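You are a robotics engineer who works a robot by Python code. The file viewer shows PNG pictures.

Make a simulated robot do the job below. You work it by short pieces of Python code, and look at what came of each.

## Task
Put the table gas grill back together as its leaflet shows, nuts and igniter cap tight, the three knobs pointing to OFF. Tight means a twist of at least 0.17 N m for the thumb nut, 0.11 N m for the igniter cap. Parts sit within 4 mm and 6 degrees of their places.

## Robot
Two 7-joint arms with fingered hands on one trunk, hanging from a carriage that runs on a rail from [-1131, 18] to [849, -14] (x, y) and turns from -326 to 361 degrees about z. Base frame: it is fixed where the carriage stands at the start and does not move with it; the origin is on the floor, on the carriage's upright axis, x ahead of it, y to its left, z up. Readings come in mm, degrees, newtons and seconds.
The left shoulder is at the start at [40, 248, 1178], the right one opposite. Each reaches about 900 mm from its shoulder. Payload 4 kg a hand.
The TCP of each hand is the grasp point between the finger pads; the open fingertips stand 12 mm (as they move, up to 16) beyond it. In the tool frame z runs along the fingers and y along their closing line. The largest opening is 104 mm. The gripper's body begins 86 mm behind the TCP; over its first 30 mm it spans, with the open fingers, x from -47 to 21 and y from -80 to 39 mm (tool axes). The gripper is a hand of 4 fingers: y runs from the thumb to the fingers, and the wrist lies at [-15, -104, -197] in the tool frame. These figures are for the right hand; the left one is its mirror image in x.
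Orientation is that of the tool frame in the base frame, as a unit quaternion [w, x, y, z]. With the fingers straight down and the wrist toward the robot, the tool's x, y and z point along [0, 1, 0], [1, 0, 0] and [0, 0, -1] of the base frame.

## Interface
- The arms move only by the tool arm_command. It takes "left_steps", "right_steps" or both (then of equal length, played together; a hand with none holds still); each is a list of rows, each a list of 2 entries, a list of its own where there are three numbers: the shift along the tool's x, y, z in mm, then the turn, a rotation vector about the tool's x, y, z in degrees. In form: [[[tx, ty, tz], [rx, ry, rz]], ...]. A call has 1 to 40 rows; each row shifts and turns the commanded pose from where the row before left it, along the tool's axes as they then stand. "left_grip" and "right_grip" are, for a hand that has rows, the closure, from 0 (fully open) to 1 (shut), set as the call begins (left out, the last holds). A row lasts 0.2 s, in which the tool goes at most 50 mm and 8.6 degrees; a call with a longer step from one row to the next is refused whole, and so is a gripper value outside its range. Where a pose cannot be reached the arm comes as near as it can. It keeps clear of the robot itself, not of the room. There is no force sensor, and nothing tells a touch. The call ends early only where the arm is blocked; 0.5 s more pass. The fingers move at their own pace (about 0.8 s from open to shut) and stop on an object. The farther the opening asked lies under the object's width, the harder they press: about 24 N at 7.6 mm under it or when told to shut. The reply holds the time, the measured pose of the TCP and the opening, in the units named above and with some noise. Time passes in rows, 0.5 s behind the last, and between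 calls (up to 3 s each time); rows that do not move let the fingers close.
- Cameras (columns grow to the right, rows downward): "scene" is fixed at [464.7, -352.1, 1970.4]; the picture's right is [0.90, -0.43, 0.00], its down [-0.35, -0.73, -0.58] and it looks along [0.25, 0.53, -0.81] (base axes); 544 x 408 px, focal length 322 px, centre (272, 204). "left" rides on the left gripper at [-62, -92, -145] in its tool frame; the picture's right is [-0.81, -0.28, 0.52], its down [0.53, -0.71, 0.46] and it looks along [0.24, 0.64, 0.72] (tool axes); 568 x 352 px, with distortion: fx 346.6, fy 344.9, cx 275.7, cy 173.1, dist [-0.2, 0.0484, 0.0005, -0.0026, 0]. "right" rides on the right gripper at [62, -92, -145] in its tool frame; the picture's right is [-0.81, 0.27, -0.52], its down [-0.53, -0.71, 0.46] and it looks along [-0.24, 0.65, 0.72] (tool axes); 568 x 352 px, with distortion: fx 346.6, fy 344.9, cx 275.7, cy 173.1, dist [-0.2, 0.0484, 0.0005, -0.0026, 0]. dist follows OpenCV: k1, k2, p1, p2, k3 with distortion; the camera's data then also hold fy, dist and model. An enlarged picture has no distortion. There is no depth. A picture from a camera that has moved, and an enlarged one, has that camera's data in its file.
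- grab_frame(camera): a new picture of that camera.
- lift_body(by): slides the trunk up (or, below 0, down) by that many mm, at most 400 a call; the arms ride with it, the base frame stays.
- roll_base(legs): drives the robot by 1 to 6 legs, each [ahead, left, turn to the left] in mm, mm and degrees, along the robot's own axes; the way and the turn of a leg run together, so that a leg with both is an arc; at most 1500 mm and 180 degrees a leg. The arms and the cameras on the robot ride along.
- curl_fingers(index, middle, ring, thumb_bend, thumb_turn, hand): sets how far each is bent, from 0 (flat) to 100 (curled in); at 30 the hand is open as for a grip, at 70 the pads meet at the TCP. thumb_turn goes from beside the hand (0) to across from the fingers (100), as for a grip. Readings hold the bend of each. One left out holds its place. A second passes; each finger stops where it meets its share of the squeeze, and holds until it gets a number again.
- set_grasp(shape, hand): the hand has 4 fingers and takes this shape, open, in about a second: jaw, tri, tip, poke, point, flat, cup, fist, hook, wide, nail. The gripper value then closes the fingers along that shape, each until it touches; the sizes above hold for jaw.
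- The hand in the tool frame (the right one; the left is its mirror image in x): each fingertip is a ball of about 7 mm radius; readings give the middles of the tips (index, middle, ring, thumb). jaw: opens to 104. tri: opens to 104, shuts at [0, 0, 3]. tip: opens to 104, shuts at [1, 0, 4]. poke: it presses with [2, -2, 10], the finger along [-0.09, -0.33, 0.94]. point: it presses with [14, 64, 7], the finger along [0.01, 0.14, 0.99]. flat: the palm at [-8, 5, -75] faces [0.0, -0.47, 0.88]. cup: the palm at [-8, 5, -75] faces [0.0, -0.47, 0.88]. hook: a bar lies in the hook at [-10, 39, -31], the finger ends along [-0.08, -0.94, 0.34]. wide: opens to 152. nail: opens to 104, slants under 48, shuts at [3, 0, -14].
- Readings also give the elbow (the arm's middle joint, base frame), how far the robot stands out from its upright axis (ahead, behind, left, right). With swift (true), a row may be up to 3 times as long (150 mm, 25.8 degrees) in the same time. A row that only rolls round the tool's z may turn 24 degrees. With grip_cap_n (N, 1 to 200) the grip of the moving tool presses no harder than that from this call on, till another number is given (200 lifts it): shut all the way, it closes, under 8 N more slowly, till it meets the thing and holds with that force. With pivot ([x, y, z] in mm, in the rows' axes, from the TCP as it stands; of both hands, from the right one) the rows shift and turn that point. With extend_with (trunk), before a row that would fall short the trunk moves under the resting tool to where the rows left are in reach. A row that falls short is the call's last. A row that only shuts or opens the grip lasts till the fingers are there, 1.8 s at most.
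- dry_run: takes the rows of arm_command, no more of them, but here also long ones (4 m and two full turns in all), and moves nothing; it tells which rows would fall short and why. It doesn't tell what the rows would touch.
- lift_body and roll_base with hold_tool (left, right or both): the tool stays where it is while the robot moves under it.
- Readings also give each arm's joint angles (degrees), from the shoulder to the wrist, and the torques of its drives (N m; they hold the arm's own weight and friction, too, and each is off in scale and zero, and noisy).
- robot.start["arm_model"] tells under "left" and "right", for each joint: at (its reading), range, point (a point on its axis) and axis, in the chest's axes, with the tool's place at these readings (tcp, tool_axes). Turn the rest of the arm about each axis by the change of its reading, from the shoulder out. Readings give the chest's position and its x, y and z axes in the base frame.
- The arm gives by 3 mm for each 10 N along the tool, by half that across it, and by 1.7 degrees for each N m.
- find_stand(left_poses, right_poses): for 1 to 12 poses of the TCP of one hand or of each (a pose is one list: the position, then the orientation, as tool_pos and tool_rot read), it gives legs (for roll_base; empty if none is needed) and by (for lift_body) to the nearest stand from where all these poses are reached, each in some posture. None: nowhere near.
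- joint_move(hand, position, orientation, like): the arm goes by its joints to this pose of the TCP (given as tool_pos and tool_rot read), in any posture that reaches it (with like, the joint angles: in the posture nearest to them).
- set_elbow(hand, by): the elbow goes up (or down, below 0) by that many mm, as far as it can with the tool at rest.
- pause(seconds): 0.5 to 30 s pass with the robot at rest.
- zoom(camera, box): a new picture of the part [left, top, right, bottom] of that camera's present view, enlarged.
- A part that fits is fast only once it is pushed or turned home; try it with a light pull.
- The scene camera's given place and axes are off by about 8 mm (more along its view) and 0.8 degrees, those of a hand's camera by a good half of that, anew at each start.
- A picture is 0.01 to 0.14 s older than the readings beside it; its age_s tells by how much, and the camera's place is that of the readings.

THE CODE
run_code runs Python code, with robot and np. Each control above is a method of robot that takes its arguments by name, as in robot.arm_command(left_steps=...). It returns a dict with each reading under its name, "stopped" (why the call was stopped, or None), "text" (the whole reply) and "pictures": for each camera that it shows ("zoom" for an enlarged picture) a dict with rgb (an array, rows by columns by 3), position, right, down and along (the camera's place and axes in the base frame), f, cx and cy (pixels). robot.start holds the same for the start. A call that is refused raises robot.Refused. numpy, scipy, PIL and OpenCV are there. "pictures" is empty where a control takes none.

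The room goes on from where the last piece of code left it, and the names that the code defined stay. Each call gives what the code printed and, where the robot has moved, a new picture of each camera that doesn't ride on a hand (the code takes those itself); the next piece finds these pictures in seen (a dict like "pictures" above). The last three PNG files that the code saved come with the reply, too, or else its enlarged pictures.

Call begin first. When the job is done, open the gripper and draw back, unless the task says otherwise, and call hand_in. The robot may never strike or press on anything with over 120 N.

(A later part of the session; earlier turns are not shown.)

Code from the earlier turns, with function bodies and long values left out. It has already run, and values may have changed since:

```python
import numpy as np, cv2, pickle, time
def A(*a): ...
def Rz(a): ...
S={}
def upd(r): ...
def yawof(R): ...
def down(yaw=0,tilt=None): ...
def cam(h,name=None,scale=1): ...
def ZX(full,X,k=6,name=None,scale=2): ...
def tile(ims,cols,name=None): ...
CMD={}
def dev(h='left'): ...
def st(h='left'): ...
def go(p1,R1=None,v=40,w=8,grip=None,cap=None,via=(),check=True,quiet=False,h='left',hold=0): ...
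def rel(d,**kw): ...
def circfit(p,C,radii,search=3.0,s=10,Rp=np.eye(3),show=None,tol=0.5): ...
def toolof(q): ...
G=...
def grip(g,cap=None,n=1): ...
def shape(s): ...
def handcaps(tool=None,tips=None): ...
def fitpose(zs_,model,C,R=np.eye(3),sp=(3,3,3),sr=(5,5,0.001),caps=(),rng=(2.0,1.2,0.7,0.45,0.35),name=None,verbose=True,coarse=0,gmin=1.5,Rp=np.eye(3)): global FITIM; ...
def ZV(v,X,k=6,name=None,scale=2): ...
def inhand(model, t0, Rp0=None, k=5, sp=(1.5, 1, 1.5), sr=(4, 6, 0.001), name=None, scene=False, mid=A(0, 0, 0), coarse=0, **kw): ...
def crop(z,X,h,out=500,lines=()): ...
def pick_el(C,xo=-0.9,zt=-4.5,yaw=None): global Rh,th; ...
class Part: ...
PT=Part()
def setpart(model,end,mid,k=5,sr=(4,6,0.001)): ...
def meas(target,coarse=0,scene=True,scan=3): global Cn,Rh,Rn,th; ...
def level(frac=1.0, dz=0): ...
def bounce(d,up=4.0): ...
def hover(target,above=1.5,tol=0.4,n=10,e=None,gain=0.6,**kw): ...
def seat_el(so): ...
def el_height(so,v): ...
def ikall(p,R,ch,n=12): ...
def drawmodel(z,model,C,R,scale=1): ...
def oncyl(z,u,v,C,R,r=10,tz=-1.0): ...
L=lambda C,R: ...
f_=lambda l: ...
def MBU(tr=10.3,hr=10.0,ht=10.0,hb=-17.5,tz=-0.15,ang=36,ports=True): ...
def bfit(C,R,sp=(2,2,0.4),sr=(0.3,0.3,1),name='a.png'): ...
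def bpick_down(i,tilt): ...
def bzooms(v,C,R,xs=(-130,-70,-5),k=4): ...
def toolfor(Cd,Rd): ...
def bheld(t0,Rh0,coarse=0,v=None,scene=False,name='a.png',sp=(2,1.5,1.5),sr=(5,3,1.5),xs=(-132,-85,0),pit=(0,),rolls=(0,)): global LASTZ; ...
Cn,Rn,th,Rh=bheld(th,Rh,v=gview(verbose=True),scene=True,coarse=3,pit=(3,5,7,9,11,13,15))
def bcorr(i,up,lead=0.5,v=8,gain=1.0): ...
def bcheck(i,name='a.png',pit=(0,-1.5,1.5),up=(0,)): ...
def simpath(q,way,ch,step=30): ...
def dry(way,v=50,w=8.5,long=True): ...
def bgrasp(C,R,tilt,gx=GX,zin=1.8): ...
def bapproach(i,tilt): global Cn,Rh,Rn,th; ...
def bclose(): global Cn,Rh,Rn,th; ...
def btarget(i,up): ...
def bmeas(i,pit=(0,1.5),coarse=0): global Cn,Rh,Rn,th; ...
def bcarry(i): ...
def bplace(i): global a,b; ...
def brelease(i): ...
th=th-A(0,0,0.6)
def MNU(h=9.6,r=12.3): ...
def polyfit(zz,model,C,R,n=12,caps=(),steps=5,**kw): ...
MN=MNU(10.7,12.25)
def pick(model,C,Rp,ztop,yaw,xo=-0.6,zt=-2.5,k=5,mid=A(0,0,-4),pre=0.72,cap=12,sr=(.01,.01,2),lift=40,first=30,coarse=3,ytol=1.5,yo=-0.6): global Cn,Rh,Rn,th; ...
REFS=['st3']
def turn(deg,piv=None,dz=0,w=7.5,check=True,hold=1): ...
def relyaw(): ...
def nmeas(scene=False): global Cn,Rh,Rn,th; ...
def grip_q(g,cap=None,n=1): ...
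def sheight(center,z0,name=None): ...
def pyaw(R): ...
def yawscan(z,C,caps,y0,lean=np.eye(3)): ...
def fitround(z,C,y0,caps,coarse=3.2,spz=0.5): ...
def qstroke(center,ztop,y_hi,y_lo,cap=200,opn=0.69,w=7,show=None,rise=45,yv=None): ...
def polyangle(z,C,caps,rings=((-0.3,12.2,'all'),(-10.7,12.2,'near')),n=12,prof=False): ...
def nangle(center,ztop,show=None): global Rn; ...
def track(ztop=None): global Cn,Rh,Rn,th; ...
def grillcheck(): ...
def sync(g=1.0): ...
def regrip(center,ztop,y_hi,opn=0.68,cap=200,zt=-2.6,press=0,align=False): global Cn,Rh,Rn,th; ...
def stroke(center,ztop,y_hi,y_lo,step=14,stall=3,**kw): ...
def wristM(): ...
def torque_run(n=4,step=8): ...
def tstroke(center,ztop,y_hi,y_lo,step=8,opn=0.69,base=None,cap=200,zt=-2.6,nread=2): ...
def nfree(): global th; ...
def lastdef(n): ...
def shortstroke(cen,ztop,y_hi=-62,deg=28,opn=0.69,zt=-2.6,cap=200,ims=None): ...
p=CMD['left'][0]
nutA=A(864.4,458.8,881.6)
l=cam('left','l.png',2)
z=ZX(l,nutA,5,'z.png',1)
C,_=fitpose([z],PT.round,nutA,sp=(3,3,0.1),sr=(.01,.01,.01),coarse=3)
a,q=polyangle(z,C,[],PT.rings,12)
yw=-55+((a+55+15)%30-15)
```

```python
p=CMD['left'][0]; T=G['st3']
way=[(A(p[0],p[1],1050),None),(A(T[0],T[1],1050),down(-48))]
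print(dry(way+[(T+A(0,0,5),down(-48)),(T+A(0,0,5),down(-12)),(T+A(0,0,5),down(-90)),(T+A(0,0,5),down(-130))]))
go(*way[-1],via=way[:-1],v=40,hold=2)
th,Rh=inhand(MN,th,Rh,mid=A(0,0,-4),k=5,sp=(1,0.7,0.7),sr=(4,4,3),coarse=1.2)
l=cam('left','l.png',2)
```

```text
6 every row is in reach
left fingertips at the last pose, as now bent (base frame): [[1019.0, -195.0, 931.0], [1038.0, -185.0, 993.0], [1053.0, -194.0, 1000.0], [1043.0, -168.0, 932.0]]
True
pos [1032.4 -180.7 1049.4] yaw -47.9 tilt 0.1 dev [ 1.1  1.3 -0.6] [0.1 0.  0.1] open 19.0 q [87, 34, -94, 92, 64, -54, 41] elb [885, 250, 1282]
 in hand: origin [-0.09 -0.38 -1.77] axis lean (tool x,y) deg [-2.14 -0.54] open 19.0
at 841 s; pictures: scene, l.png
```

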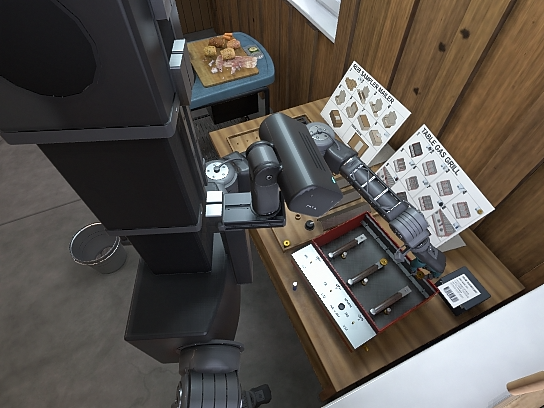

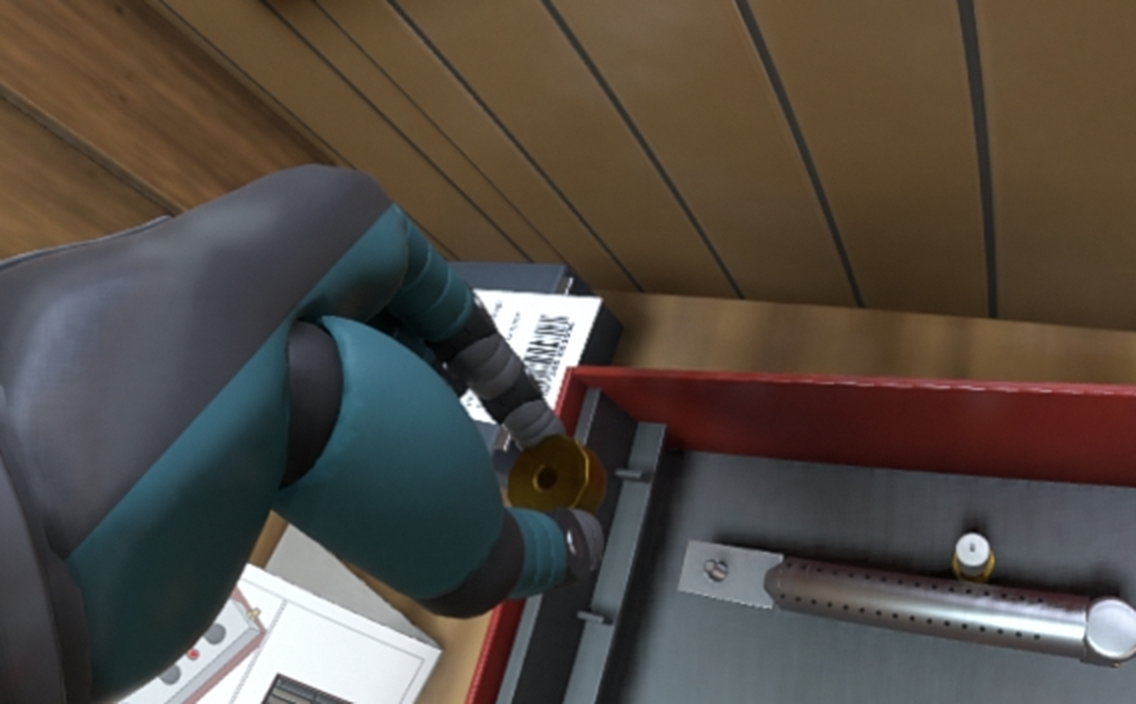

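```python
T=G['st3']
go(T+A(0,0,34),down(-48),via=[(T+A(0,0,70),None,25)],v=12,hold=2)
print(REFS)
e=meas(T,coarse=1.2); level(); e=meas(T); l=cam('left','l.png',2)
```

```text
pos [1032.6 -181.8  962.6] yaw -47.9 tilt 0.1 dev [ 1.3  0.2 -0.7] [0.1 0.  0.1] open 19.0 q [80, 32, -98, 88, 56, -47, 44] elb [882, 235, 1244]
['st3']
 held at [1032.1  -181.54  963.59] lean [1.26 0.43] | in hand [ 0.22 -0.03 -1.34] [-1.23 -0.42] open 19.0 t 842.4
   end [ 0.43  0.36 19.26]
 held at [1033.   -181.54  964.22] lean [0.01 0.57] | in hand [ 0.45  0.38 -0.69] [-1.3  -0.22] open 19.0 t 842.9
   end [ 1.66  0.33 19.89]
at 843 s; pictures: scene, a.png, l.png
```

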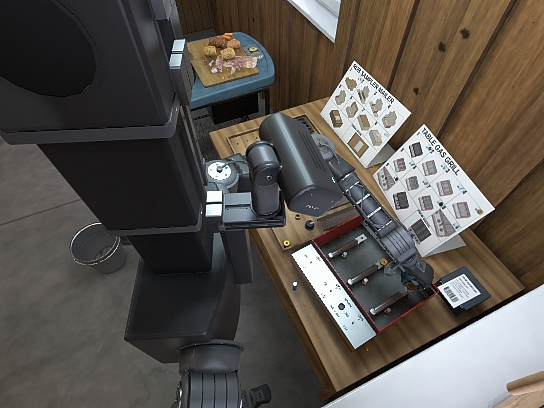

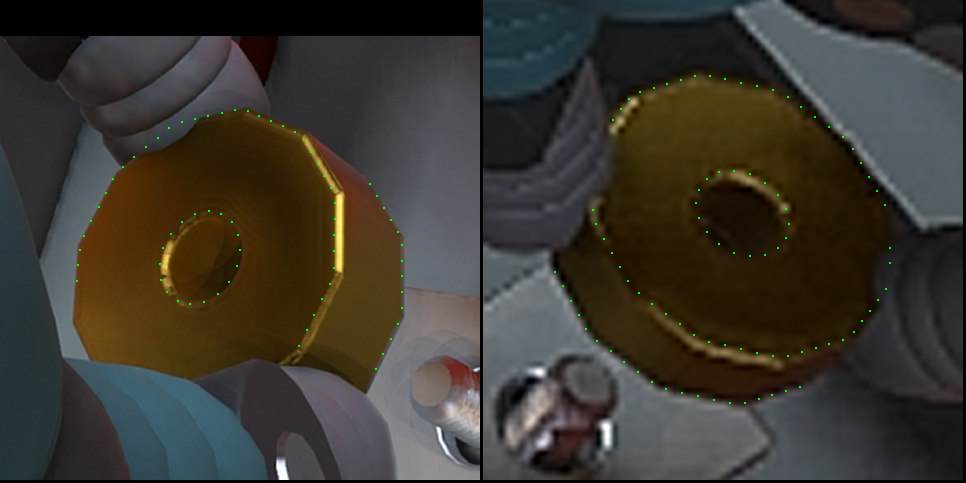

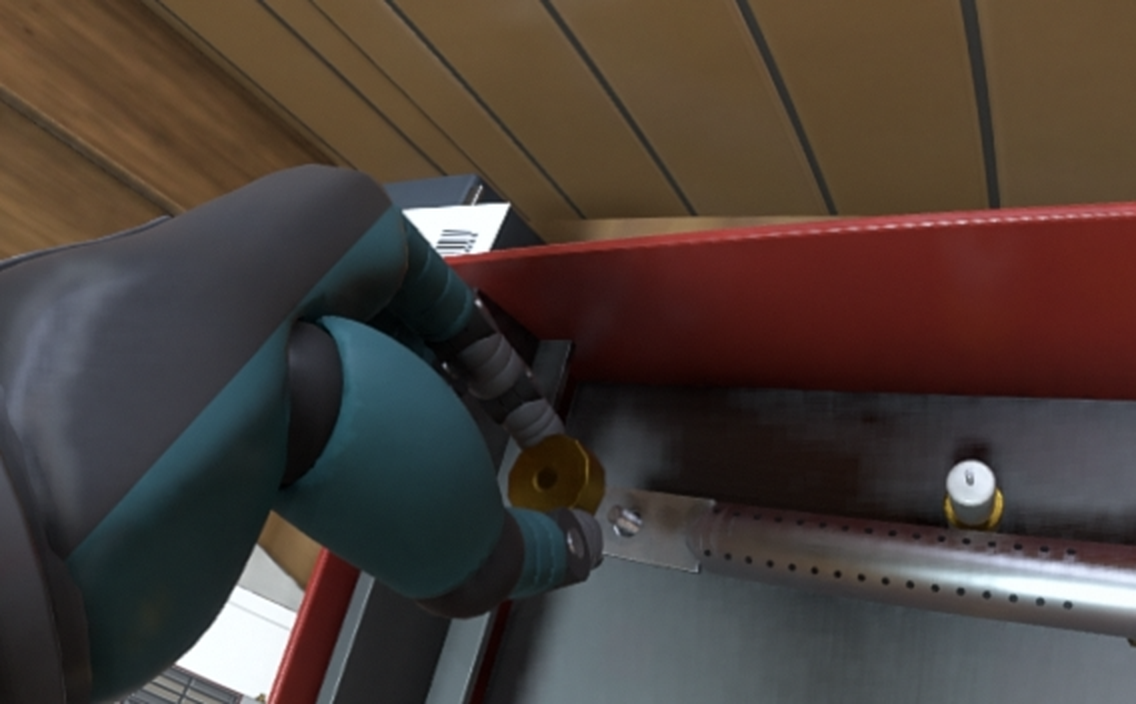

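```python
v={'full':cam('left'),'z':{}}; z1=ZV(v,T,6); z2=ZX(cam('scene'),T,6); sh=[]
for z_ in (z1,z2):
    r=circfit(z_,T,[2.0],search=2,show=sh); print(r[0]-T,r[1:])
tile(sh,2,'b.png')
e=hover(T,above=2,tol=0.6,e=e); st()
```

```text
[0.05 0.13 0.  ] (array([1.98]), 0.7638888888888888)
[0.23 0.08 0.  ] (array([2.08]), 0.8194444444444444)
 held at [1029.26 -182.15  946.68] lean [-0.18  0.21] | in hand [ 0.13 -0.28 -1.73] [-0.94 -0.3 ] open 19.0 t 844.6
   end [-2.04 -0.19  2.35]
 held at [1032.35 -181.87  945.34] lean [-0.34  0.26] | in hand [ 0.33  0.27 -1.04] [-0.85 -0.19] open 19.0 t 845.5
   end [1.09 0.09 1.  ]
 held at [1031.54 -182.15  947.78] lean [-0.2  -1.36] | in hand [ 0.04 -0.02 -1.6 ] [ 0.13 -1.48] open 19.0 t 846.4
   end [0.25 0.22 3.45]
pos [1032.5 -183.1  945.6] yaw -48.1 tilt 1.2 dev [ 1.7 -0.8 -0.5] [-0.2  0.1 -0.1] open 19.0 q [78, 31, -98, 87, 52, -46, 46] elb [880, 233, 1238]
at 846 s; pictures: scene, b.png, a.png
```

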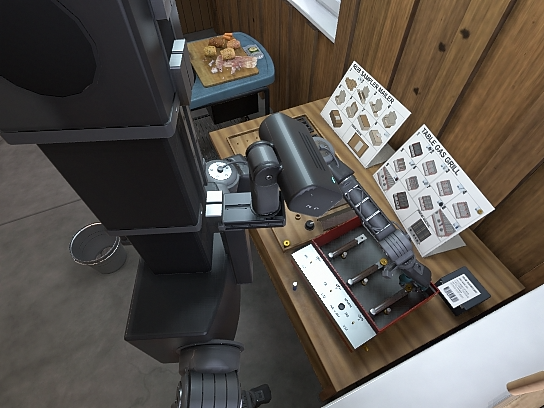

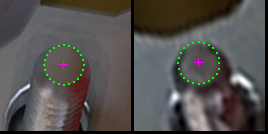

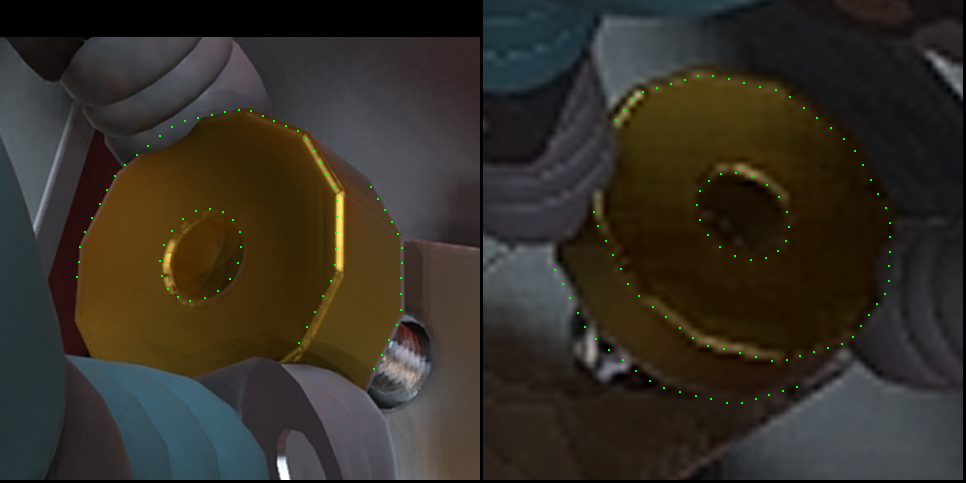

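```python
for i in range(4):
    rel((0,0,-3),v=1.5,check=False,quiet=True,hold=1); e=meas(T); print('   dev',dev()[0].round(1),'cmd z %.1f'%CMD['left'][0][2])
    if np.linalg.norm(np.degrees(Rn[:2,2]))>4 or th[2]<-3.2: print('check'); break
```

```text
held at [1030.96 -182.03  941.71] lean [-1.32 -0.18] | in hand [0.99 1.16 0.46] [0.17 0.14] open 19.0 t 847.1
   end [-0.04  0.04 -2.62]
   dev [-2.1  0.4 -0.9] cmd z 943.1
 held at [1030.94 -181.87  941.07] lean [0.16 1.65] | in hand [ 0.48  0.29 -0.88] [-2.12  0.53] open 19.0 t 847.8
   end [-0.44 -0.28 -3.25]
   dev [-0.6  0.1  0.1] cmd z 940.1
 held at [1031.19 -181.88  938.3 ] lean [1.08 1.45] | in hand [ 0.39  0.23 -0.97] [-3.06 -0.02] open 18.9 t 848.8
   end [-0.43 -0.24 -6.02]
   dev [0.4 0.4 0.6] cmd z 937.1
 held at [1030.37 -181.94  938.14] lean [1.04 1.94] | in hand [-0.14 -0.54 -2.34] [-3.39  0.27] open 18.7 t 849.4
   end [-1.24 -0.43 -6.18]
   dev [-0.4  0.5  1.8] cmd z 934.1
at 849 s; pictures: scene, a.png
```

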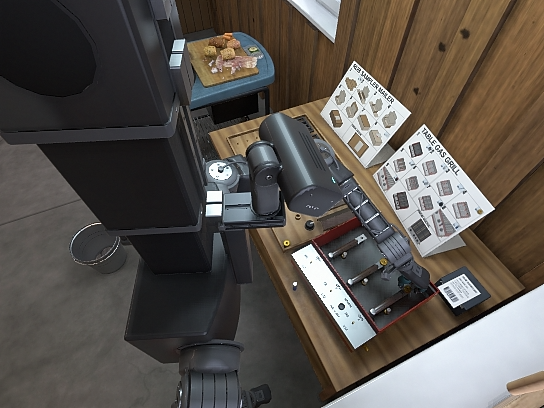

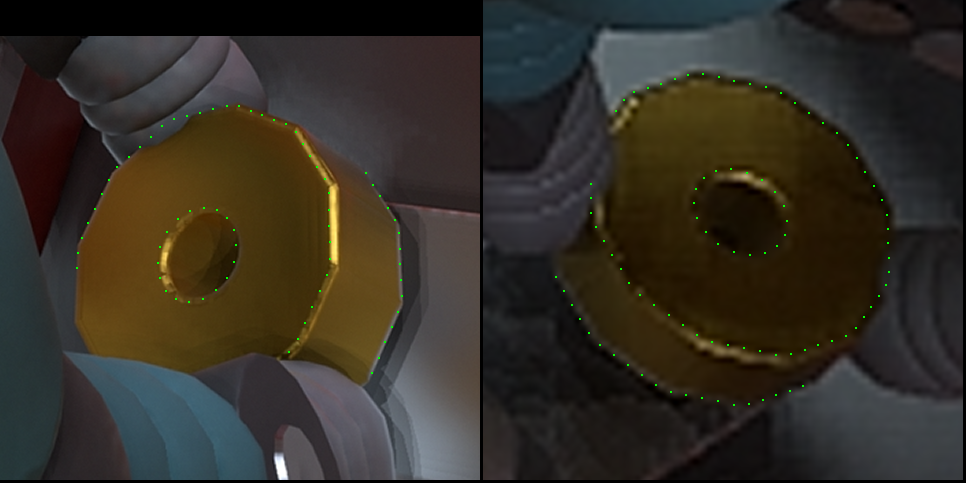

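```python
p,R=CMD['left']; piv=A(T[0],T[1],930)
for i in range(3):
    turn(-26,piv=piv,dz=-0.1,check=True); e=meas(T,scene=(i<1)); print('   dev',dev()[0].round(1),dev()[1].round(1),'yaw',round(yawof(CMD['left'][1])),'nut yaw in hand',np.round(pyaw(Rn)-yawof(CMD['left'][1]),1))
l=cam('left','l.png',2)
```

```text
held at [1031.32 -181.78  936.73] lean [0.83 2.61] | in hand [ 0.1   0.13 -0.96] [-2.87  1.59] open 18.9 t 850.7
   end [-0.24 -0.45 -7.59]
   dev [0.1 0.2 1.7] [-0.1 -0.1 -0. ] yaw -74 nut yaw in hand 70.0
 held at [1031.01 -182.25  936.37] lean [3.16 1.9 ] | in hand [ 0.78  0.54 -1.24] [-3.88  1.57] open 19.5 t 851.8
   end [-1.16 -0.73 -7.93]
   dev [-0.6  0.4  1.7] [-0.4  0.2  0.1] yaw -100 nut yaw in hand 70.3
 held at [1030.27 -182.5   936.85] lean [ 2.92 -1.16] | in hand [ 1.12  1.01 -1.59] [-4.42  0.21] open 20.4 t 852.9
   end [-1.84 -0.18 -7.46]
   dev [-0.7  0.7  1.1] [-0.1 -0.1  0. ] yaw -126 nut yaw in hand 71.1
at 853 s; pictures: scene, a.png, l.png
```

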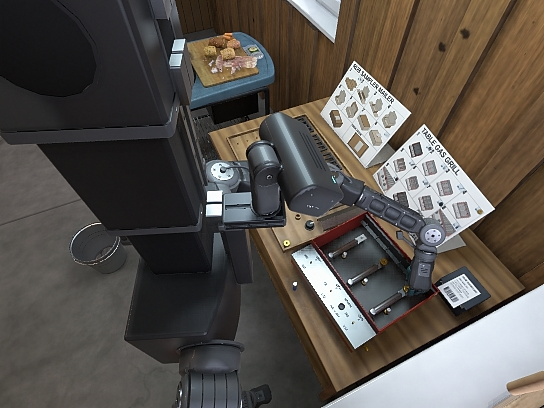

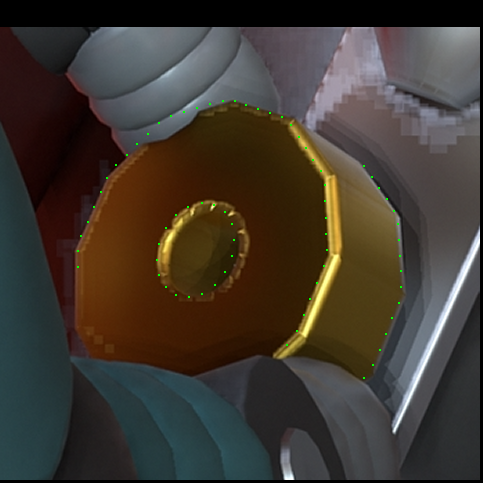

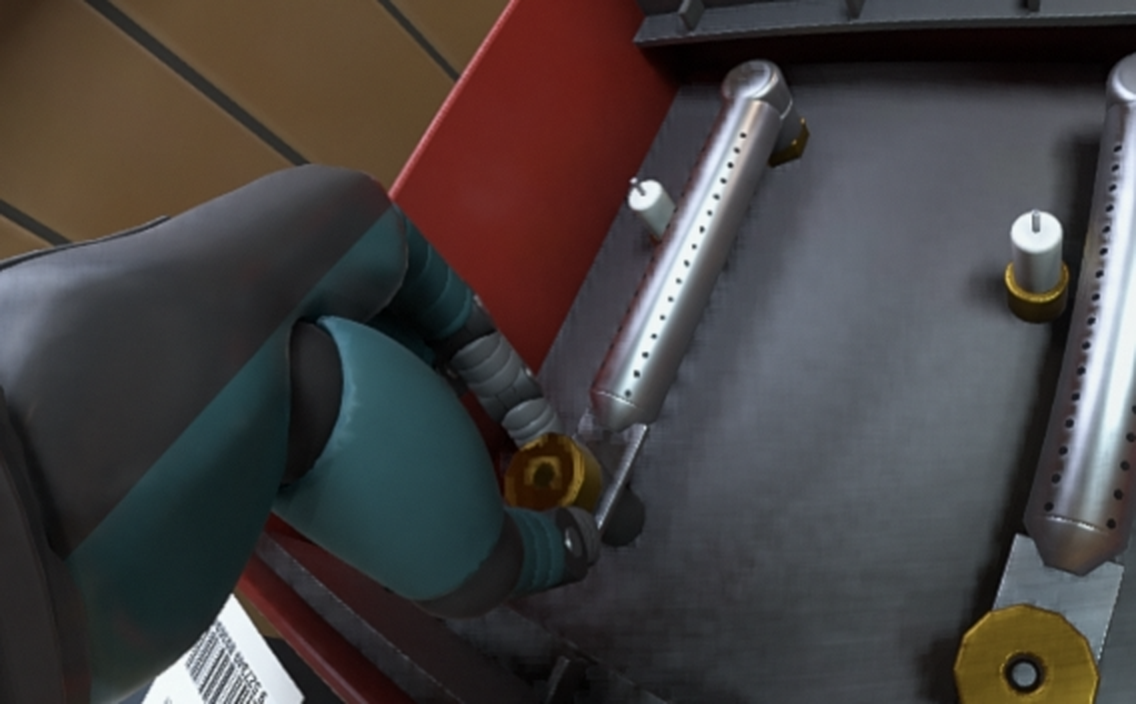

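```python
grip_q(0.68,n=2); sync()
p=A(T[0],T[1],936.4)
go(p+A(0,0,45),down(-60),via=[(CMD['left'][0]+A(0,0,22),None,8)],v=12,hold=2)
def nutpose(T,ztop,name='a.png'):
    v={'full':cam('left'),'z':{}}; caps=handcaps(toolof(v['full'])); C=A(T[0],T[1],ztop)
    zz=[ZV(v,C+PT.mid,6),ZX(cam('scene'),C+PT.mid,6)]
    C1,_=fitpose(zz[:1],PT.round,C,sp=(2,2,0.3),sr=(.01,.01,.01),caps=caps,coarse=2.4,verbose=False,rng=(1.5,1.0,0.7))
    a,q=polyangle(zz[0],C1,caps[:2],PT.rings,PT.n)
    C2,R2=fitpose(zz,PT.model,C1,Rz(a),sp=(1.5,1.5,1.5),sr=(4,4,2),caps=caps,verbose=False,name=name)
    C3,_=fitpose(zz[1:],PT.model,C,Rz(a),caps=caps,sp=(0.05,0.05,3),sr=(.01,.01,0.5),verbose=False)
    print('centre',C2-A(T[0],T[1],0),'lean',np.degrees(R2[:2,2]),'angle %.1f'%a,'scene z %.2f'%C3[2]); return C2,R2,C3[2]
Cn,Rn,zz_=nutpose(T,936.4)
```

```text
pos [1033.9 -183.2  981.6] yaw -60.1 tilt 0.2 dev [ 2.6 -1.2  0.2] [-0.1  0.1 -0.1] open 34.7 q [85, 32, -102, 86, 72, -40, 25] elb [885, 239, 1268]
centre [ -0.1   -0.24 936.97] lean [ 1.43 -1.36] angle 7.3 scene z 936.36
at 857 s; pictures: scene, a.png
```

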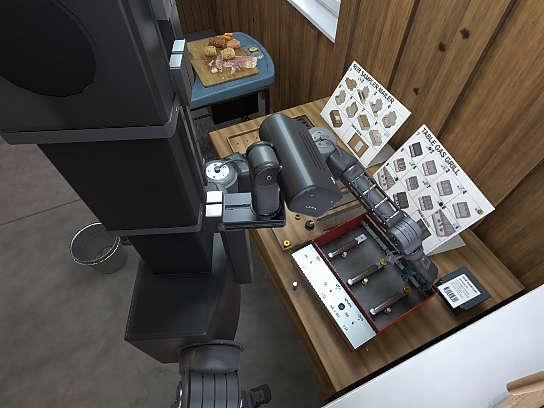

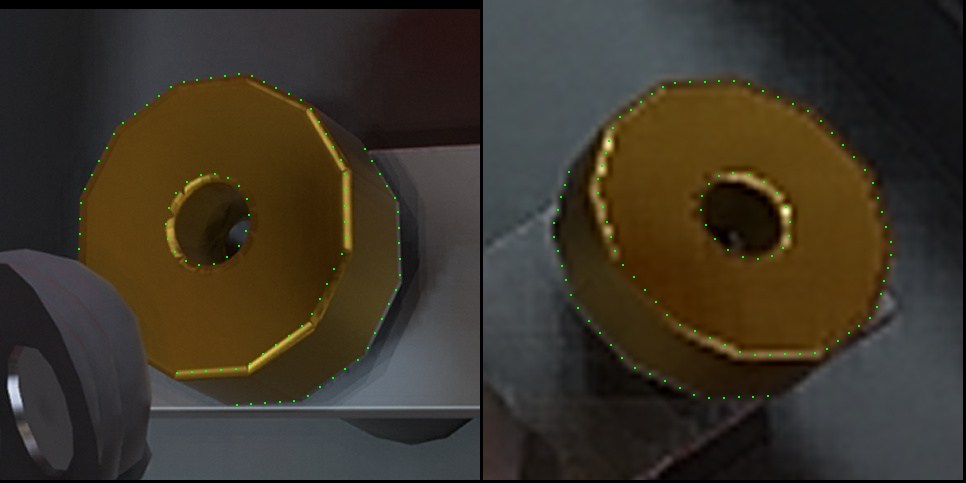

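```python
PC=A(-0.7,0.1,0); PT.total=-78
sync(); go(A(T[0],T[1],936.4+16),down(-20),v=10,hold=2); sync(); go(A(T[0],T[1],936.4+14),down(-20),v=10,hold=1)
Rn=Rz(7.3)
zt0=936.6
for i in range(3):
    why,d=stroke(T,zt0+PT.total/360,-14,-134,step=14,opn=0.68,cap=18,align=True)
    if why: break
st()
```

```text
pos [1031.3 -181.1  952.7] yaw -20.1 tilt 0.2 dev [-0.   0.9  0.3] [-0.1  0.2 -0.1] open 34.7 q [82, 26, -103, 88, 45, -62, 81] elb [885, 202, 1255]
pos [1031.  -182.2  950.5] yaw -20.1 tilt 0.2 dev [-0.3 -0.2  0.1] [-0.1  0.2 -0.1] open 34.7 q [82, 25, -103, 88, 45, -62, 81] elb [884, 198, 1251]
from -23: -12(0.24,-1.6) 1(0.15,1.0) -4(0.31,-1.7) -16(0.25,-1.4) -17(0.26,-1.2) -15(0.21,-0.6) -16(0.20,-0.2) | stroke -79 total -157 in hand [-1.99  0.18 -2.19] [-0.22  0.02 -2.28] dev [-1.9 -0.6  0.8] 
from -41: -10(0.17,-2.0) -10(0.26,-1.3) -11(0.27,-1.2) -12(0.24,-1.1) -14(0.30,-1.0) -13(0.18,-1.3) | stroke -70 total -227 in hand [-1.66 -0.54 -2.39] [-1.25 -0.42 -2.09] dev [-0.1 -0.3  0.1] 
from -22: -22(0.07,1.9) -19(0.07,2.8) | stroke -40 total -267 in hand [ 2.27  0.21 -2.46] [ 2.75 -0.94 -2.62] dev [-1.9 -1.1 -0.3] OFFCENTRE
pos [1028.9 -184.2  933.9] yaw -49.7 tilt 0.1 dev [-1.9 -1.1 -0.3] [ 0.  -0.1  0. ] open 15.5 q [89, 27, -115, 86, 59, -36, 52] elb [889, 211, 1284]
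at 890 s; pictures: scene, a.png
```

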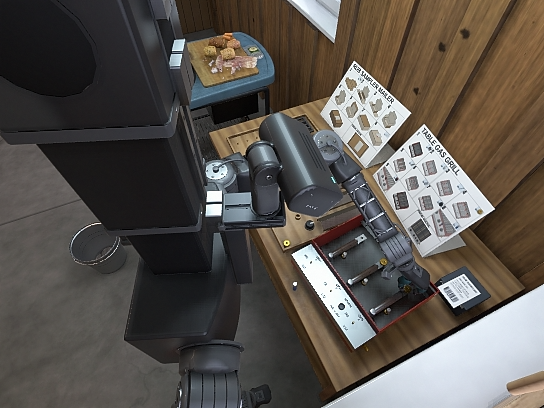

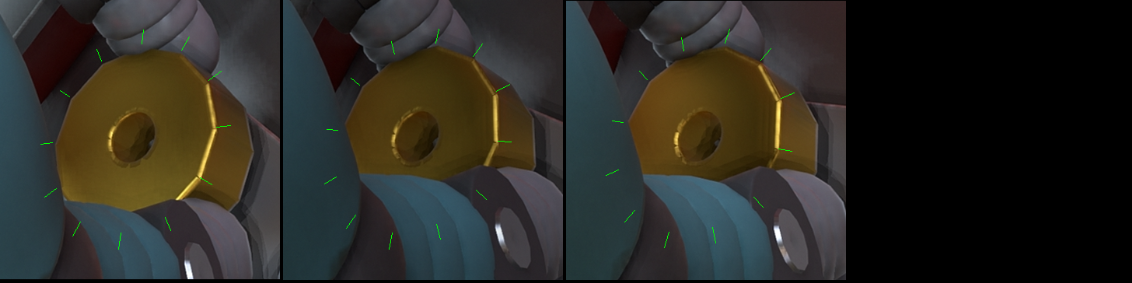

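```python
grip_q(0.68,n=2); upd(robot.set_elbow(hand='left',by=-50)); sync()
for i in range(4):
    why,d=stroke(T,zt0+PT.total/360,-14,-136,step=15,opn=0.68,cap=11,align=True)
    if why=='STALL': break
st()
```

```text
from -42: -10(0.28,-2.7) -17(0.30,-2.0) -16(0.23,-1.8) -14(0.32,-2.0) -15(0.33,-2.6) -17(0.40,-1.9) | stroke -89 total -356 in hand [-2.91  0.22 -3.22] [-1.92  0.59 -1.87] dev [-0.5 -2.2  0.8] 
from -42: -10(0.20,-2.1) -14(0.25,-2.1) -15(0.14,-1.9) -15(0.16,-1.3) -11(0.13,-1.9) -14(0.18,-1.9) | stroke -77 total -433 in hand [-1.88  0.08 -2.02] [-1.87 -0.81 -2.89] dev [ 0.5 -0.7 -1.3] 
from -30: -2(0.24,-0.1) -15(0.16,-0.4) -15(0.19,-0.5) -14(0.17,-0.3) -14(0.20,-0.8) -16(0.22,0.2) -15(0.19,-0.6) | stroke -91 total -524 in hand [-1.02 -0.16 -1.99] [-0.56 -0.81 -2.55] dev [ 1.5 -0.   0.3] 
from -30: -14(0.33,-2.7) -15(0.30,-3.1) -17(0.23,-3.2) -14(0.25,-4.0) | stroke -59 total -583 in hand [-2.4  -0.92 -2.06] [-3.95 -1.06 -2.56] dev [ 1.8 -1.1  0.2] OFFCENTRE
pos [1033.8 -183.   932.6] yaw -90.3 tilt 0.4 dev [ 1.8 -1.1  0.2] [-0.3 -0.1  0. ] open 17.2 q [78, 28, -98, 69, 107, -41, -38] elb [882, 217, 1232]
at 940 s; pictures: scene, a.png
```

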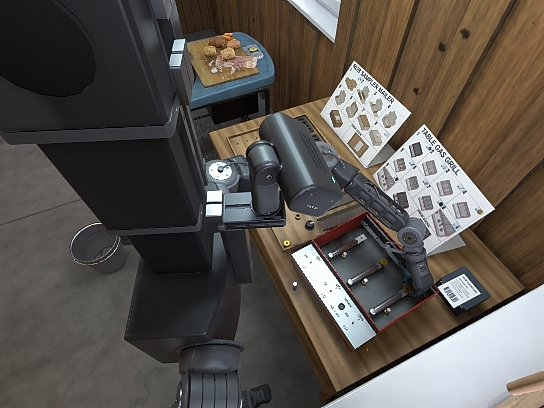

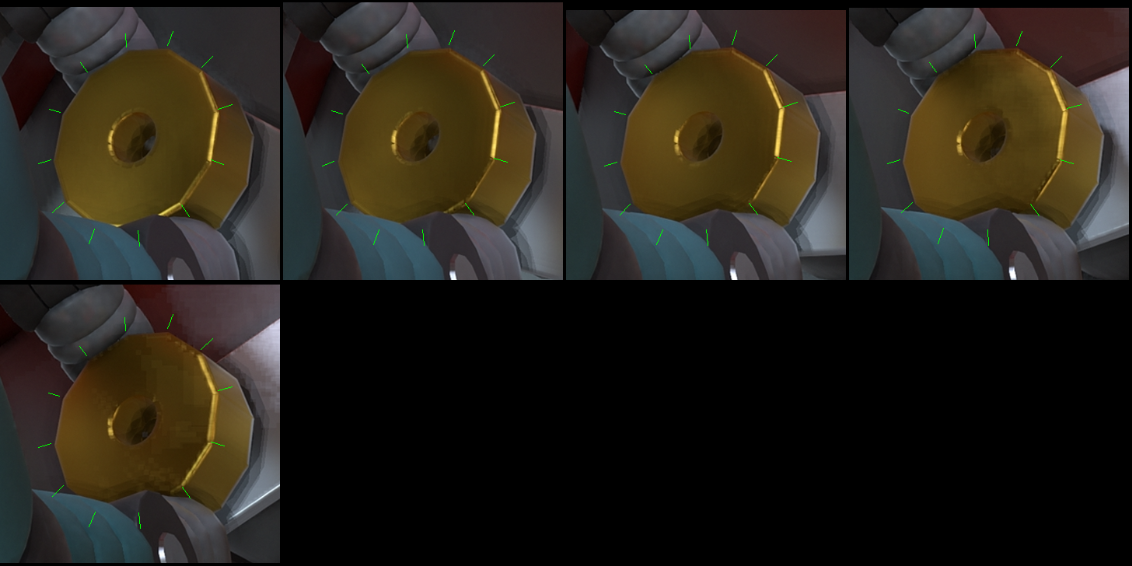

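```python
def riselook(T,ztop,opn=0.68,yaw=-60):
    global Cn,Rn
    grip_q(opn,n=2); sync(); p=A(T[0],T[1],ztop)
    go(p+A(0,0,45),down(yaw),via=[(CMD['left'][0]+A(0,0,22),None,8)],v=12,hold=2,quiet=True)
    upd(robot.set_elbow(hand='left',by=float(np.clip(1255-S['left_elbow'][2],-60,30)))) if abs(1255-S['left_elbow'][2])>20 else None
    Cn,Rn,z=nutpose(T,ztop); sync(); go(p+A(0,0,15),down(yaw),v=10,hold=2,quiet=True); sync(); go(p+A(0,0,13),down(yaw),v=10,hold=1,quiet=True)
    return z
for i in range(4):
    why,d=stroke(T,zt0+PT.total/360,-18,-136,step=15,opn=0.68,cap=11,align=False)
    if why=='STALL': break
z_=riselook(T,zt0+PT.total/360); print('expected',zt0+PT.total/360)
```

```text
from -18: -12(0.25,-1.2) -16(0.33,-0.6) -15(0.20,-0.8) -15(0.25,-0.8) -15(0.25,-0.8) -15(0.24,-1.0) -13(0.14,-1.9) | stroke -101 total -684 in hand [-1.18 -0.72 -3.19] [-1.93 -1.18 -3.6 ] dev [-0.6 -1.  -1.1] 
from -18: -8(0.28,-1.5) -16(0.20,-1.1) -15(0.21,-0.7) -15(0.19,-0.7) -14(0.24,-1.5) -15(0.20,-1.5) -14(0.29,-1.5) | stroke -98 total -782 in hand [-1.14 -0.37 -2.76] [-1.48 -0.89 -2.78] dev [ 0.7 -0.6  0.2] 
from -18: -6(0.25,-1.3) -15(0.11,-1.1) -14(0.10,-0.7) -13(0.15,-1.3) -15(0.15,-1.2) -13(0.16,-1.2) -15(0.19,-1.0) | stroke -90 total -873 in hand [-1.35 -0.45 -1.91] [-0.96  0.28 -1.61] dev [ 0.1 -0.4  1.1] 
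from -18: -10(0.26,-1.2) -5(0.14,-0.8) -13(0.15,-0.9) -14(0.19,-0.9) -15(0.11,-1.1) -13(0.12,-1.1) -15(0.16,-1.1) | stroke -85 total -958 in hand [-1.54 -0.59 -2.42] [-1.12 -0.4  -2.44] dev [-0.9 -1.3  0.4] 
centre [ -1.05  -0.14 934.26] lean [ 0.56 -1.38] angle 18.6 scene z 933.51
expected 933.9396722023432
at 1006 s; pictures: scene, a.png
```

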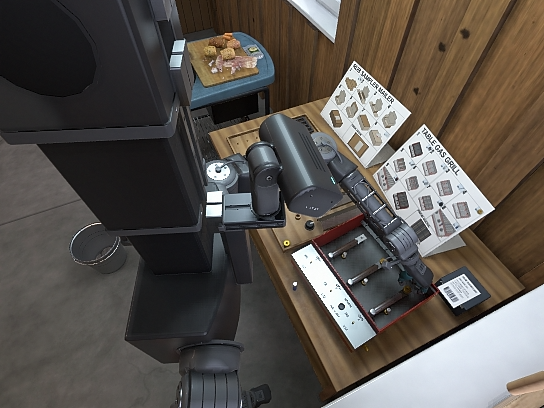

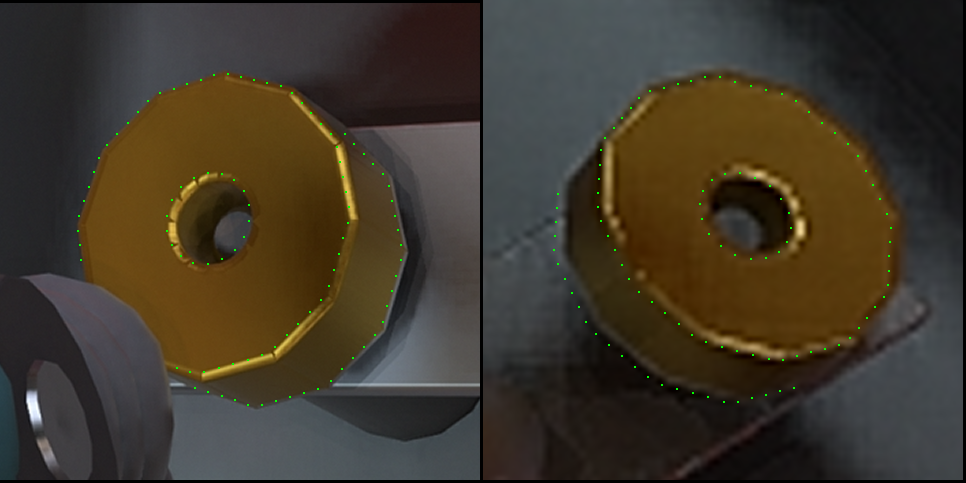

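```python
for i in range(8):
    why,d=stroke(T,max(932.05,zt0-0.3+PT.total/360),-18,-136,step=15,opn=0.68,cap=11,align=False)
    if why=='STALL': break
    if S['left_elbow'][2]>1290: grip_q(0.68,n=2); upd(robot.set_elbow(hand='left',by=-45)); sync()
z_=riselook(T,max(932.05,zt0-0.3+PT.total/360))
```

```text
from -18: -6(0.20,-0.9) -17(0.16,-0.4) -15(0.18,-0.3) -16(0.13,0.0) -14(0.04,-0.4) -14(0.06,-0.4) -16(0.08,-1.0) | stroke -99 total -1056 in hand [-0.15 -0.33 -2.7 ] [-0.95 -0.91 -3.08] dev [-0.1 -1.9  0.3] 
from -18: 0(0.12,-1.9) -22(0.18,-0.3) -15(0.29,-0.2) -12(0.23,-0.8) -14(0.08,-1.5) -14(0.10,-0.9) -14(0.05,-1.4) | stroke -91 total -1147 in hand [-0.04  0.27 -1.79] [-1.36 -0.39 -2.86] dev [-1.  -0.9  0.3] 
from -18: -10(0.17,-0.8) -11(0.29,-1.9) -8(0.25,-1.0) -15(0.16,-1.5) -15(0.16,-1.4) -15(0.18,-1.5) -10(0.22,-1.5) | stroke -84 total -1232 in hand [-0.94 -0.59 -2.13] [-1.49 -0.48 -2.14] dev [-0.5 -1.   1.3] 
from -18: 0(0.16,-2.8) -20(0.48,-7.3) | stroke -20 total -1251 in hand [-0.51 -0.02 -1.24] [-7.27 -0.54 -3.25] dev [6.1 4.1 1.1] OFFCENTRE
from -18: -0(0.16,-2.2) 6(0.19,-0.2) -12(0.11,-0.8) -12(0.16,-1.1) -14(0.18,-1.6) -15(0.17,-1.6) -14(0.12,-1.8) | stroke -62 total -1313 in hand [-0.48 -0.04 -1.22] [-1.85 -0.71 -3.16] dev [-0.  -0.3  0.9] 
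from -18: 0(0.14,-1.7) -22(0.13,0.5) -13(0.18,0.7) -12(0.23,-0.4) -13(0.19,-0.9) -11(0.12,-1.4) -7(0.16,-1.5) | stroke -78 total -1391 in hand [ 0.27  0.41 -1.39] [-1.5   0.05 -3.36] dev [3.3 0.8 1.4] 
from -18: -3(0.46,0.5) -13(0.33,1.3) -18(0.21,1.5) -13(0.22,1.2) -6(0.29,-1.8) -0(0.32,-4.1) | stroke -54 total -1445 in hand [ 0.84  1.81 -1.97] [-4.1  -0.88 -1.68] dev [6.2 3.5 0.2] OFFCENTRE
from -18: 0(0.30,0.4) -2(0.19,2.2) 1(-0.11,6.2) | stroke -0 total -1446 in hand [ 1.    1.5  -2.52] [ 6.18  0.29 -2.66] dev [-3.5  1.3 -0.3] STALL
centre [ -0.89  -0.2  932.58] lean [ 0.12 -1.66] angle 13.5 scene z 932.34
at 1120 s; pictures: scene, a.png
```

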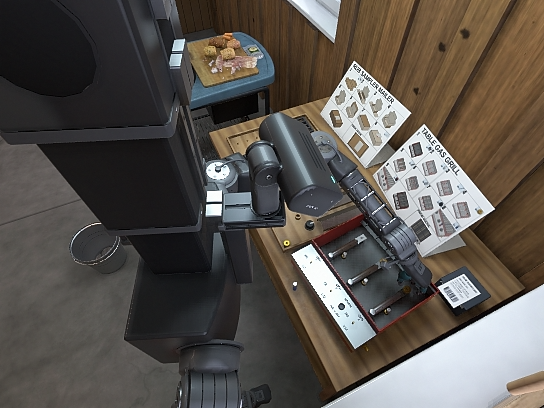

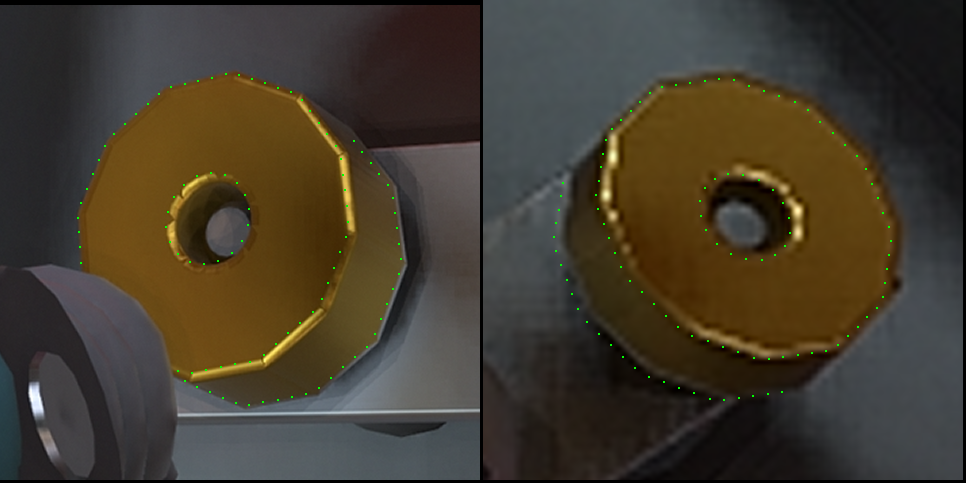

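```python
def totri(T,ztop):
    global PC
    sync(); p=A(T[0],T[1],ztop)
    go(p+A(0,0,105),down(-62),via=[(CMD['left'][0]+A(0,0,20),None,10)],v=25,quiet=True)
    shape('tri'); grip_q(0.71,n=4); print(S['left_opening'],S['left_fingertips']); PC=A(0,-0.3,0)
    go(p+A(0,0,50),down(-62),v=20,hold=1,quiet=True); sync()
    go(p+A(0,0,16),down(-62),v=10,hold=2,quiet=True); sync(); go(p+A(0,0,13),down(-62),v=10,hold=1)
totri(T,932.2)
ims=[]
for i in range(4):
    d=shortstroke(T,932.1,ims=ims,opn=0.71)
tile([cv2.resize(i,(280,280)) for i in ims],3,'a.png'); st(); grillcheck()
```

```text
31.0 [[-7.9, 22.6, 3.5], [9.3, 20.8, 4.0], [24.6, -7.6, -54.9], [0.3, -22.3, 3.7]]
pos [1031.1 -183.   945.2] yaw -62.0 tilt 0.2 dev [-0.2 -1.   0. ] [0.1 0.1 0. ] open 31.0 q [83, 31, -104, 83, 72, -36, 22] elb [882, 232, 1256]
angles 14.6 13.2 7.5 steps -1.4 -5.8 M -0.07 0.01 open 16.5 14.6 in hand [ 0.55  0.63 -1.41] [-1.89 -0.45 -2.09] dev [-0.11 -0.23  0.34]
angles 7.1 7.4 4.8 steps 0.4 -2.6 M -0.05 0.04 open 14.2 13.3 in hand [ 0.3   0.18 -1.7 ] [-2.29  0.11 -3.05] dev [-0.46 -0.23  0.46]
angles 4.5 3.9 1.6 steps -0.6 -2.4 M -0.15 -0.04 open 16.3 14.3 in hand [ 1.39  0.01 -1.91] [ 1.83  0.15 -2.75] dev [0.11 0.34 0.34]
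angles 29.3 29.1 19.8 steps -0.2 -9.3 M -0.13 0.02 open 17.0 13.6 in hand [ 0.89 -0.81 -2.78] [-0.65 -0.93 -2.75] dev [0.11 0.   0.23]
pos [1031.1 -182.8  929.4] yaw -90.2 tilt 0.1 dev [-0.2 -0.5 -0.1] [-0.   0.1 -0.2] open 31.4 q [80, 27, -102, 70, 110, -39, -38] elb [883, 211, 1239]
grill shift {'ign': [-0.02, 0.35], 'st1': [-0.11, -0.0], 'st3': [0.37, -0.34], 'k1': [0.28, -0.27], 'k3': [0.35, 0.1]}
at 1160 s; pictures: scene, a.png
```

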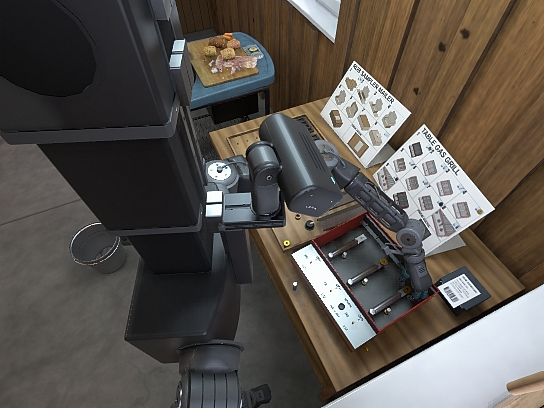

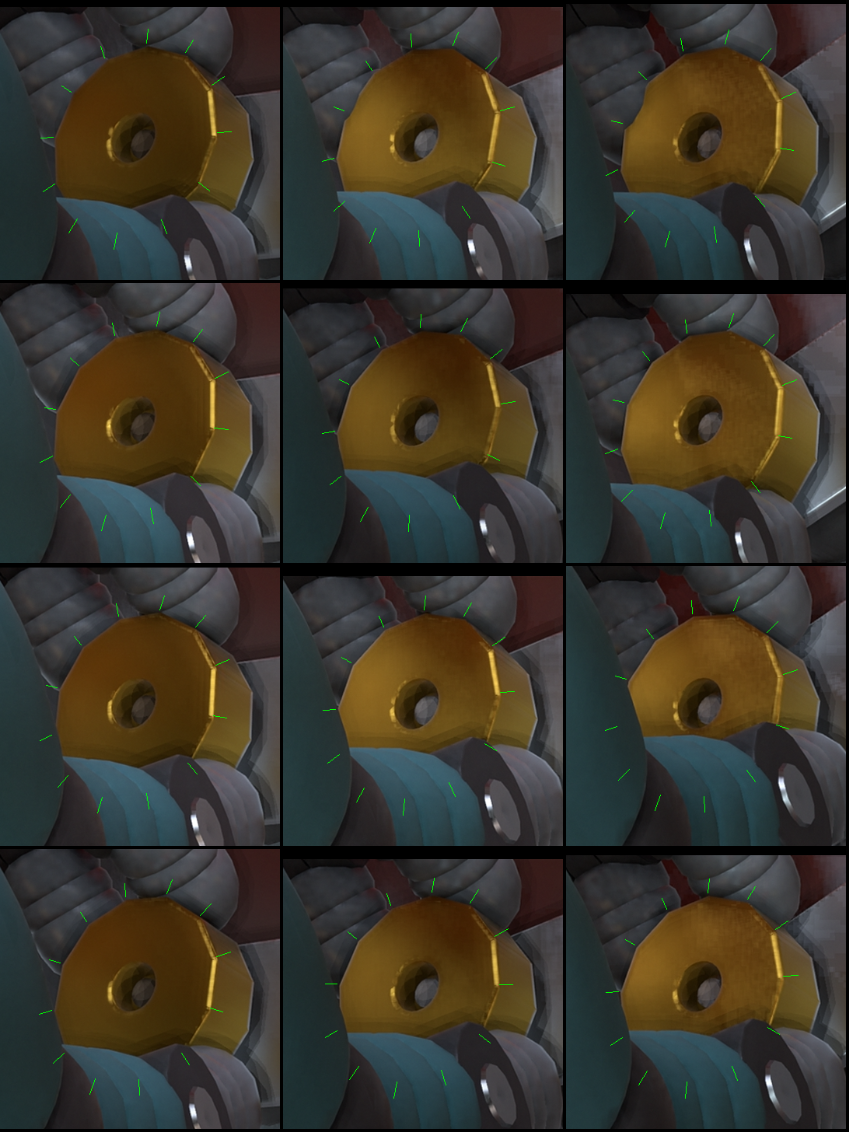

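```python
def longstroke(cen,ztop,y_hi=-56,n=5,step=12,opn=0.71,zt=-2.6,cap=200,ims=None,fix=0.6):
    regrip(cen,ztop,y_hi,opn=opn,cap=cap,zt=zt); grip_q(1.0,cap=cap,n=2)
    a0,im=track(ztop); p,R=CMD['left']; piv=p+R@PC; out=[]; tot=0; per=360/PT.n; loc=[im]
    for i in range(n):
        turn(-step,piv=piv,w=6.1,check=False,hold=0); a1,im=track(ztop); d=(a1-a0+step/2+per/2)%per-per/2-step/2; a0=a1; tot+=d; loc.append(im)
        tp=A(S['left_fingertips'])
        out.append('%.1f[M%.2f o%.1f x%.1f th%.1f r%.1f]'%(d,wristM(),S['left_opening'],th[0],tp[3,0],dev()[1][2]))
        if abs(th[0]-PC[0])>3.3: out.append('OFF'); break
    print(' '.join(out),'sum %.1f angle %.1f'%(tot,a0)); PT.total+=tot
    if ims is not None: ims+=(loc+[loc[-1]*0]*n)[:n+1]
    grip_q(opn,n=2); return tot
ims=[]
for i in range(3): longstroke(T,932.1,ims=ims)
tile([cv2.resize(i,(240,240)) for i in ims],6,'a.png'); st()
```

```text
-0.8[M-0.38 o13.8 x-0.6 th-1.1 r0.1] -0.6[M-0.03 o13.7 x-0.6 th-4.0 r-0.0] -1.2[M-0.01 o13.8 x-0.5 th-5.7 r0.4] -8.1[M0.33 o12.8 x0.3 th-5.4 r0.3] -0.5[M0.50 o12.8 x-1.8 th-9.3 r1.0] sum -11.2 angle 9.8
1.2[M-0.17 o15.4 x-1.7 th-2.1 r0.0] -0.7[M-0.26 o15.3 x0.4 th-3.7 r-0.0] -1.4[M0.03 o14.7 x-1.2 th-6.4 r0.4] 0.0[M0.17 o15.3 x0.2 th-6.4 r0.4] -0.8[M0.55 o14.7 x-1.6 th-10.4 r1.4] sum -1.8 angle 8.4
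0.9[M-0.26 o15.6 x2.1 th0.4 r-0.6] 0.2[M-0.09 o13.7 x2.0 th-2.2 r-0.0] -0.9[M-0.06 o13.8 x3.1 th-4.1 r-0.1] 0.4[M0.02 o13.6 x1.4 th-7.1 r0.6] -1.2[M0.43 o13.0 x0.6 th-8.8 r0.7] sum -0.6 angle 7.7
pos [1029.9 -181.   928.8] yaw -116.1 tilt 0.1 dev [-1.3  1.3 -0.7] [-0.1  0.  -0.1] open 30.7 q [76, 20, -95, 53, 122, -60, -75] elb [878, 172, 1221]
at 1194 s; pictures: scene, a.png
```

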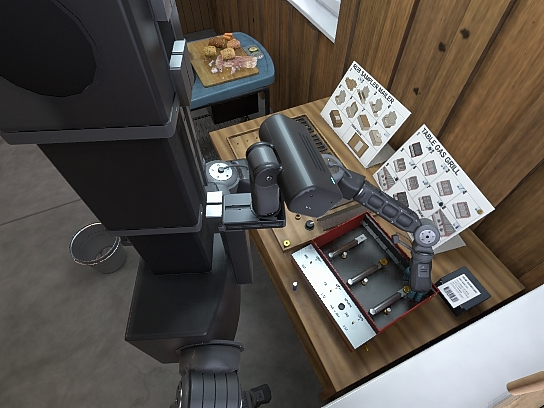

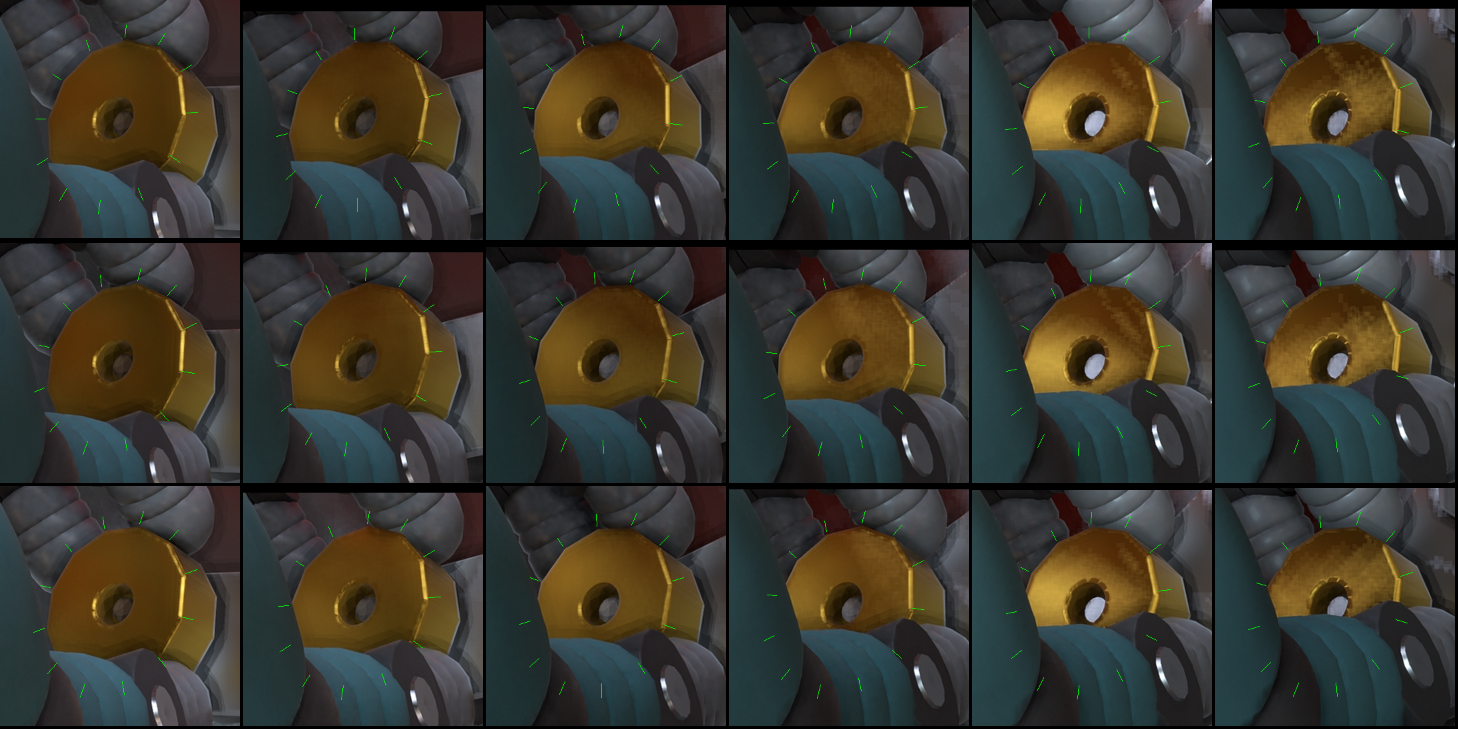

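```python
sync(); p=A(T[0],T[1],932.1)
go(p+A(0,0,20),None,v=8,quiet=True); go(p+A(0,0,20),down(-56),quiet=True,hold=1)
piv=CMD['left'][0].copy(); out=[]
for i in range(5):
    turn(-12,piv=piv,w=6.1,check=False,hold=0); m=[wristM()]; upd(robot.pause(seconds=0.5)); m.append(wristM())
    out.append('[M%.2f %.2f r%.1f]'%(m[0],m[1],dev()[1][2]))
print(out)
go(p+A(0,0,45),down(-60),quiet=True,hold=2); nutpose(T,932.1); grillcheck()
```

```text
['[M-0.28 -0.22 r0.0]', '[M-0.22 -0.29 r-0.2]', '[M-0.31 -0.25 r0.1]', '[M-0.14 -0.22 r0.2]', '[M-0.11 -0.25 r-0.0]']
centre [ -0.93  -0.71 933.74] lean [ 1.36 -1.46] angle 8.2 scene z 932.36
grill shift {'ign': [-0.01, 0.34], 'st1': [-0.16, -0.03], 'st3': [0.12, 0.01], 'k1': [0.49, 0.01], 'k3': [0.34, 0.21]}
at 1206 s; pictures: scene, a.png
```

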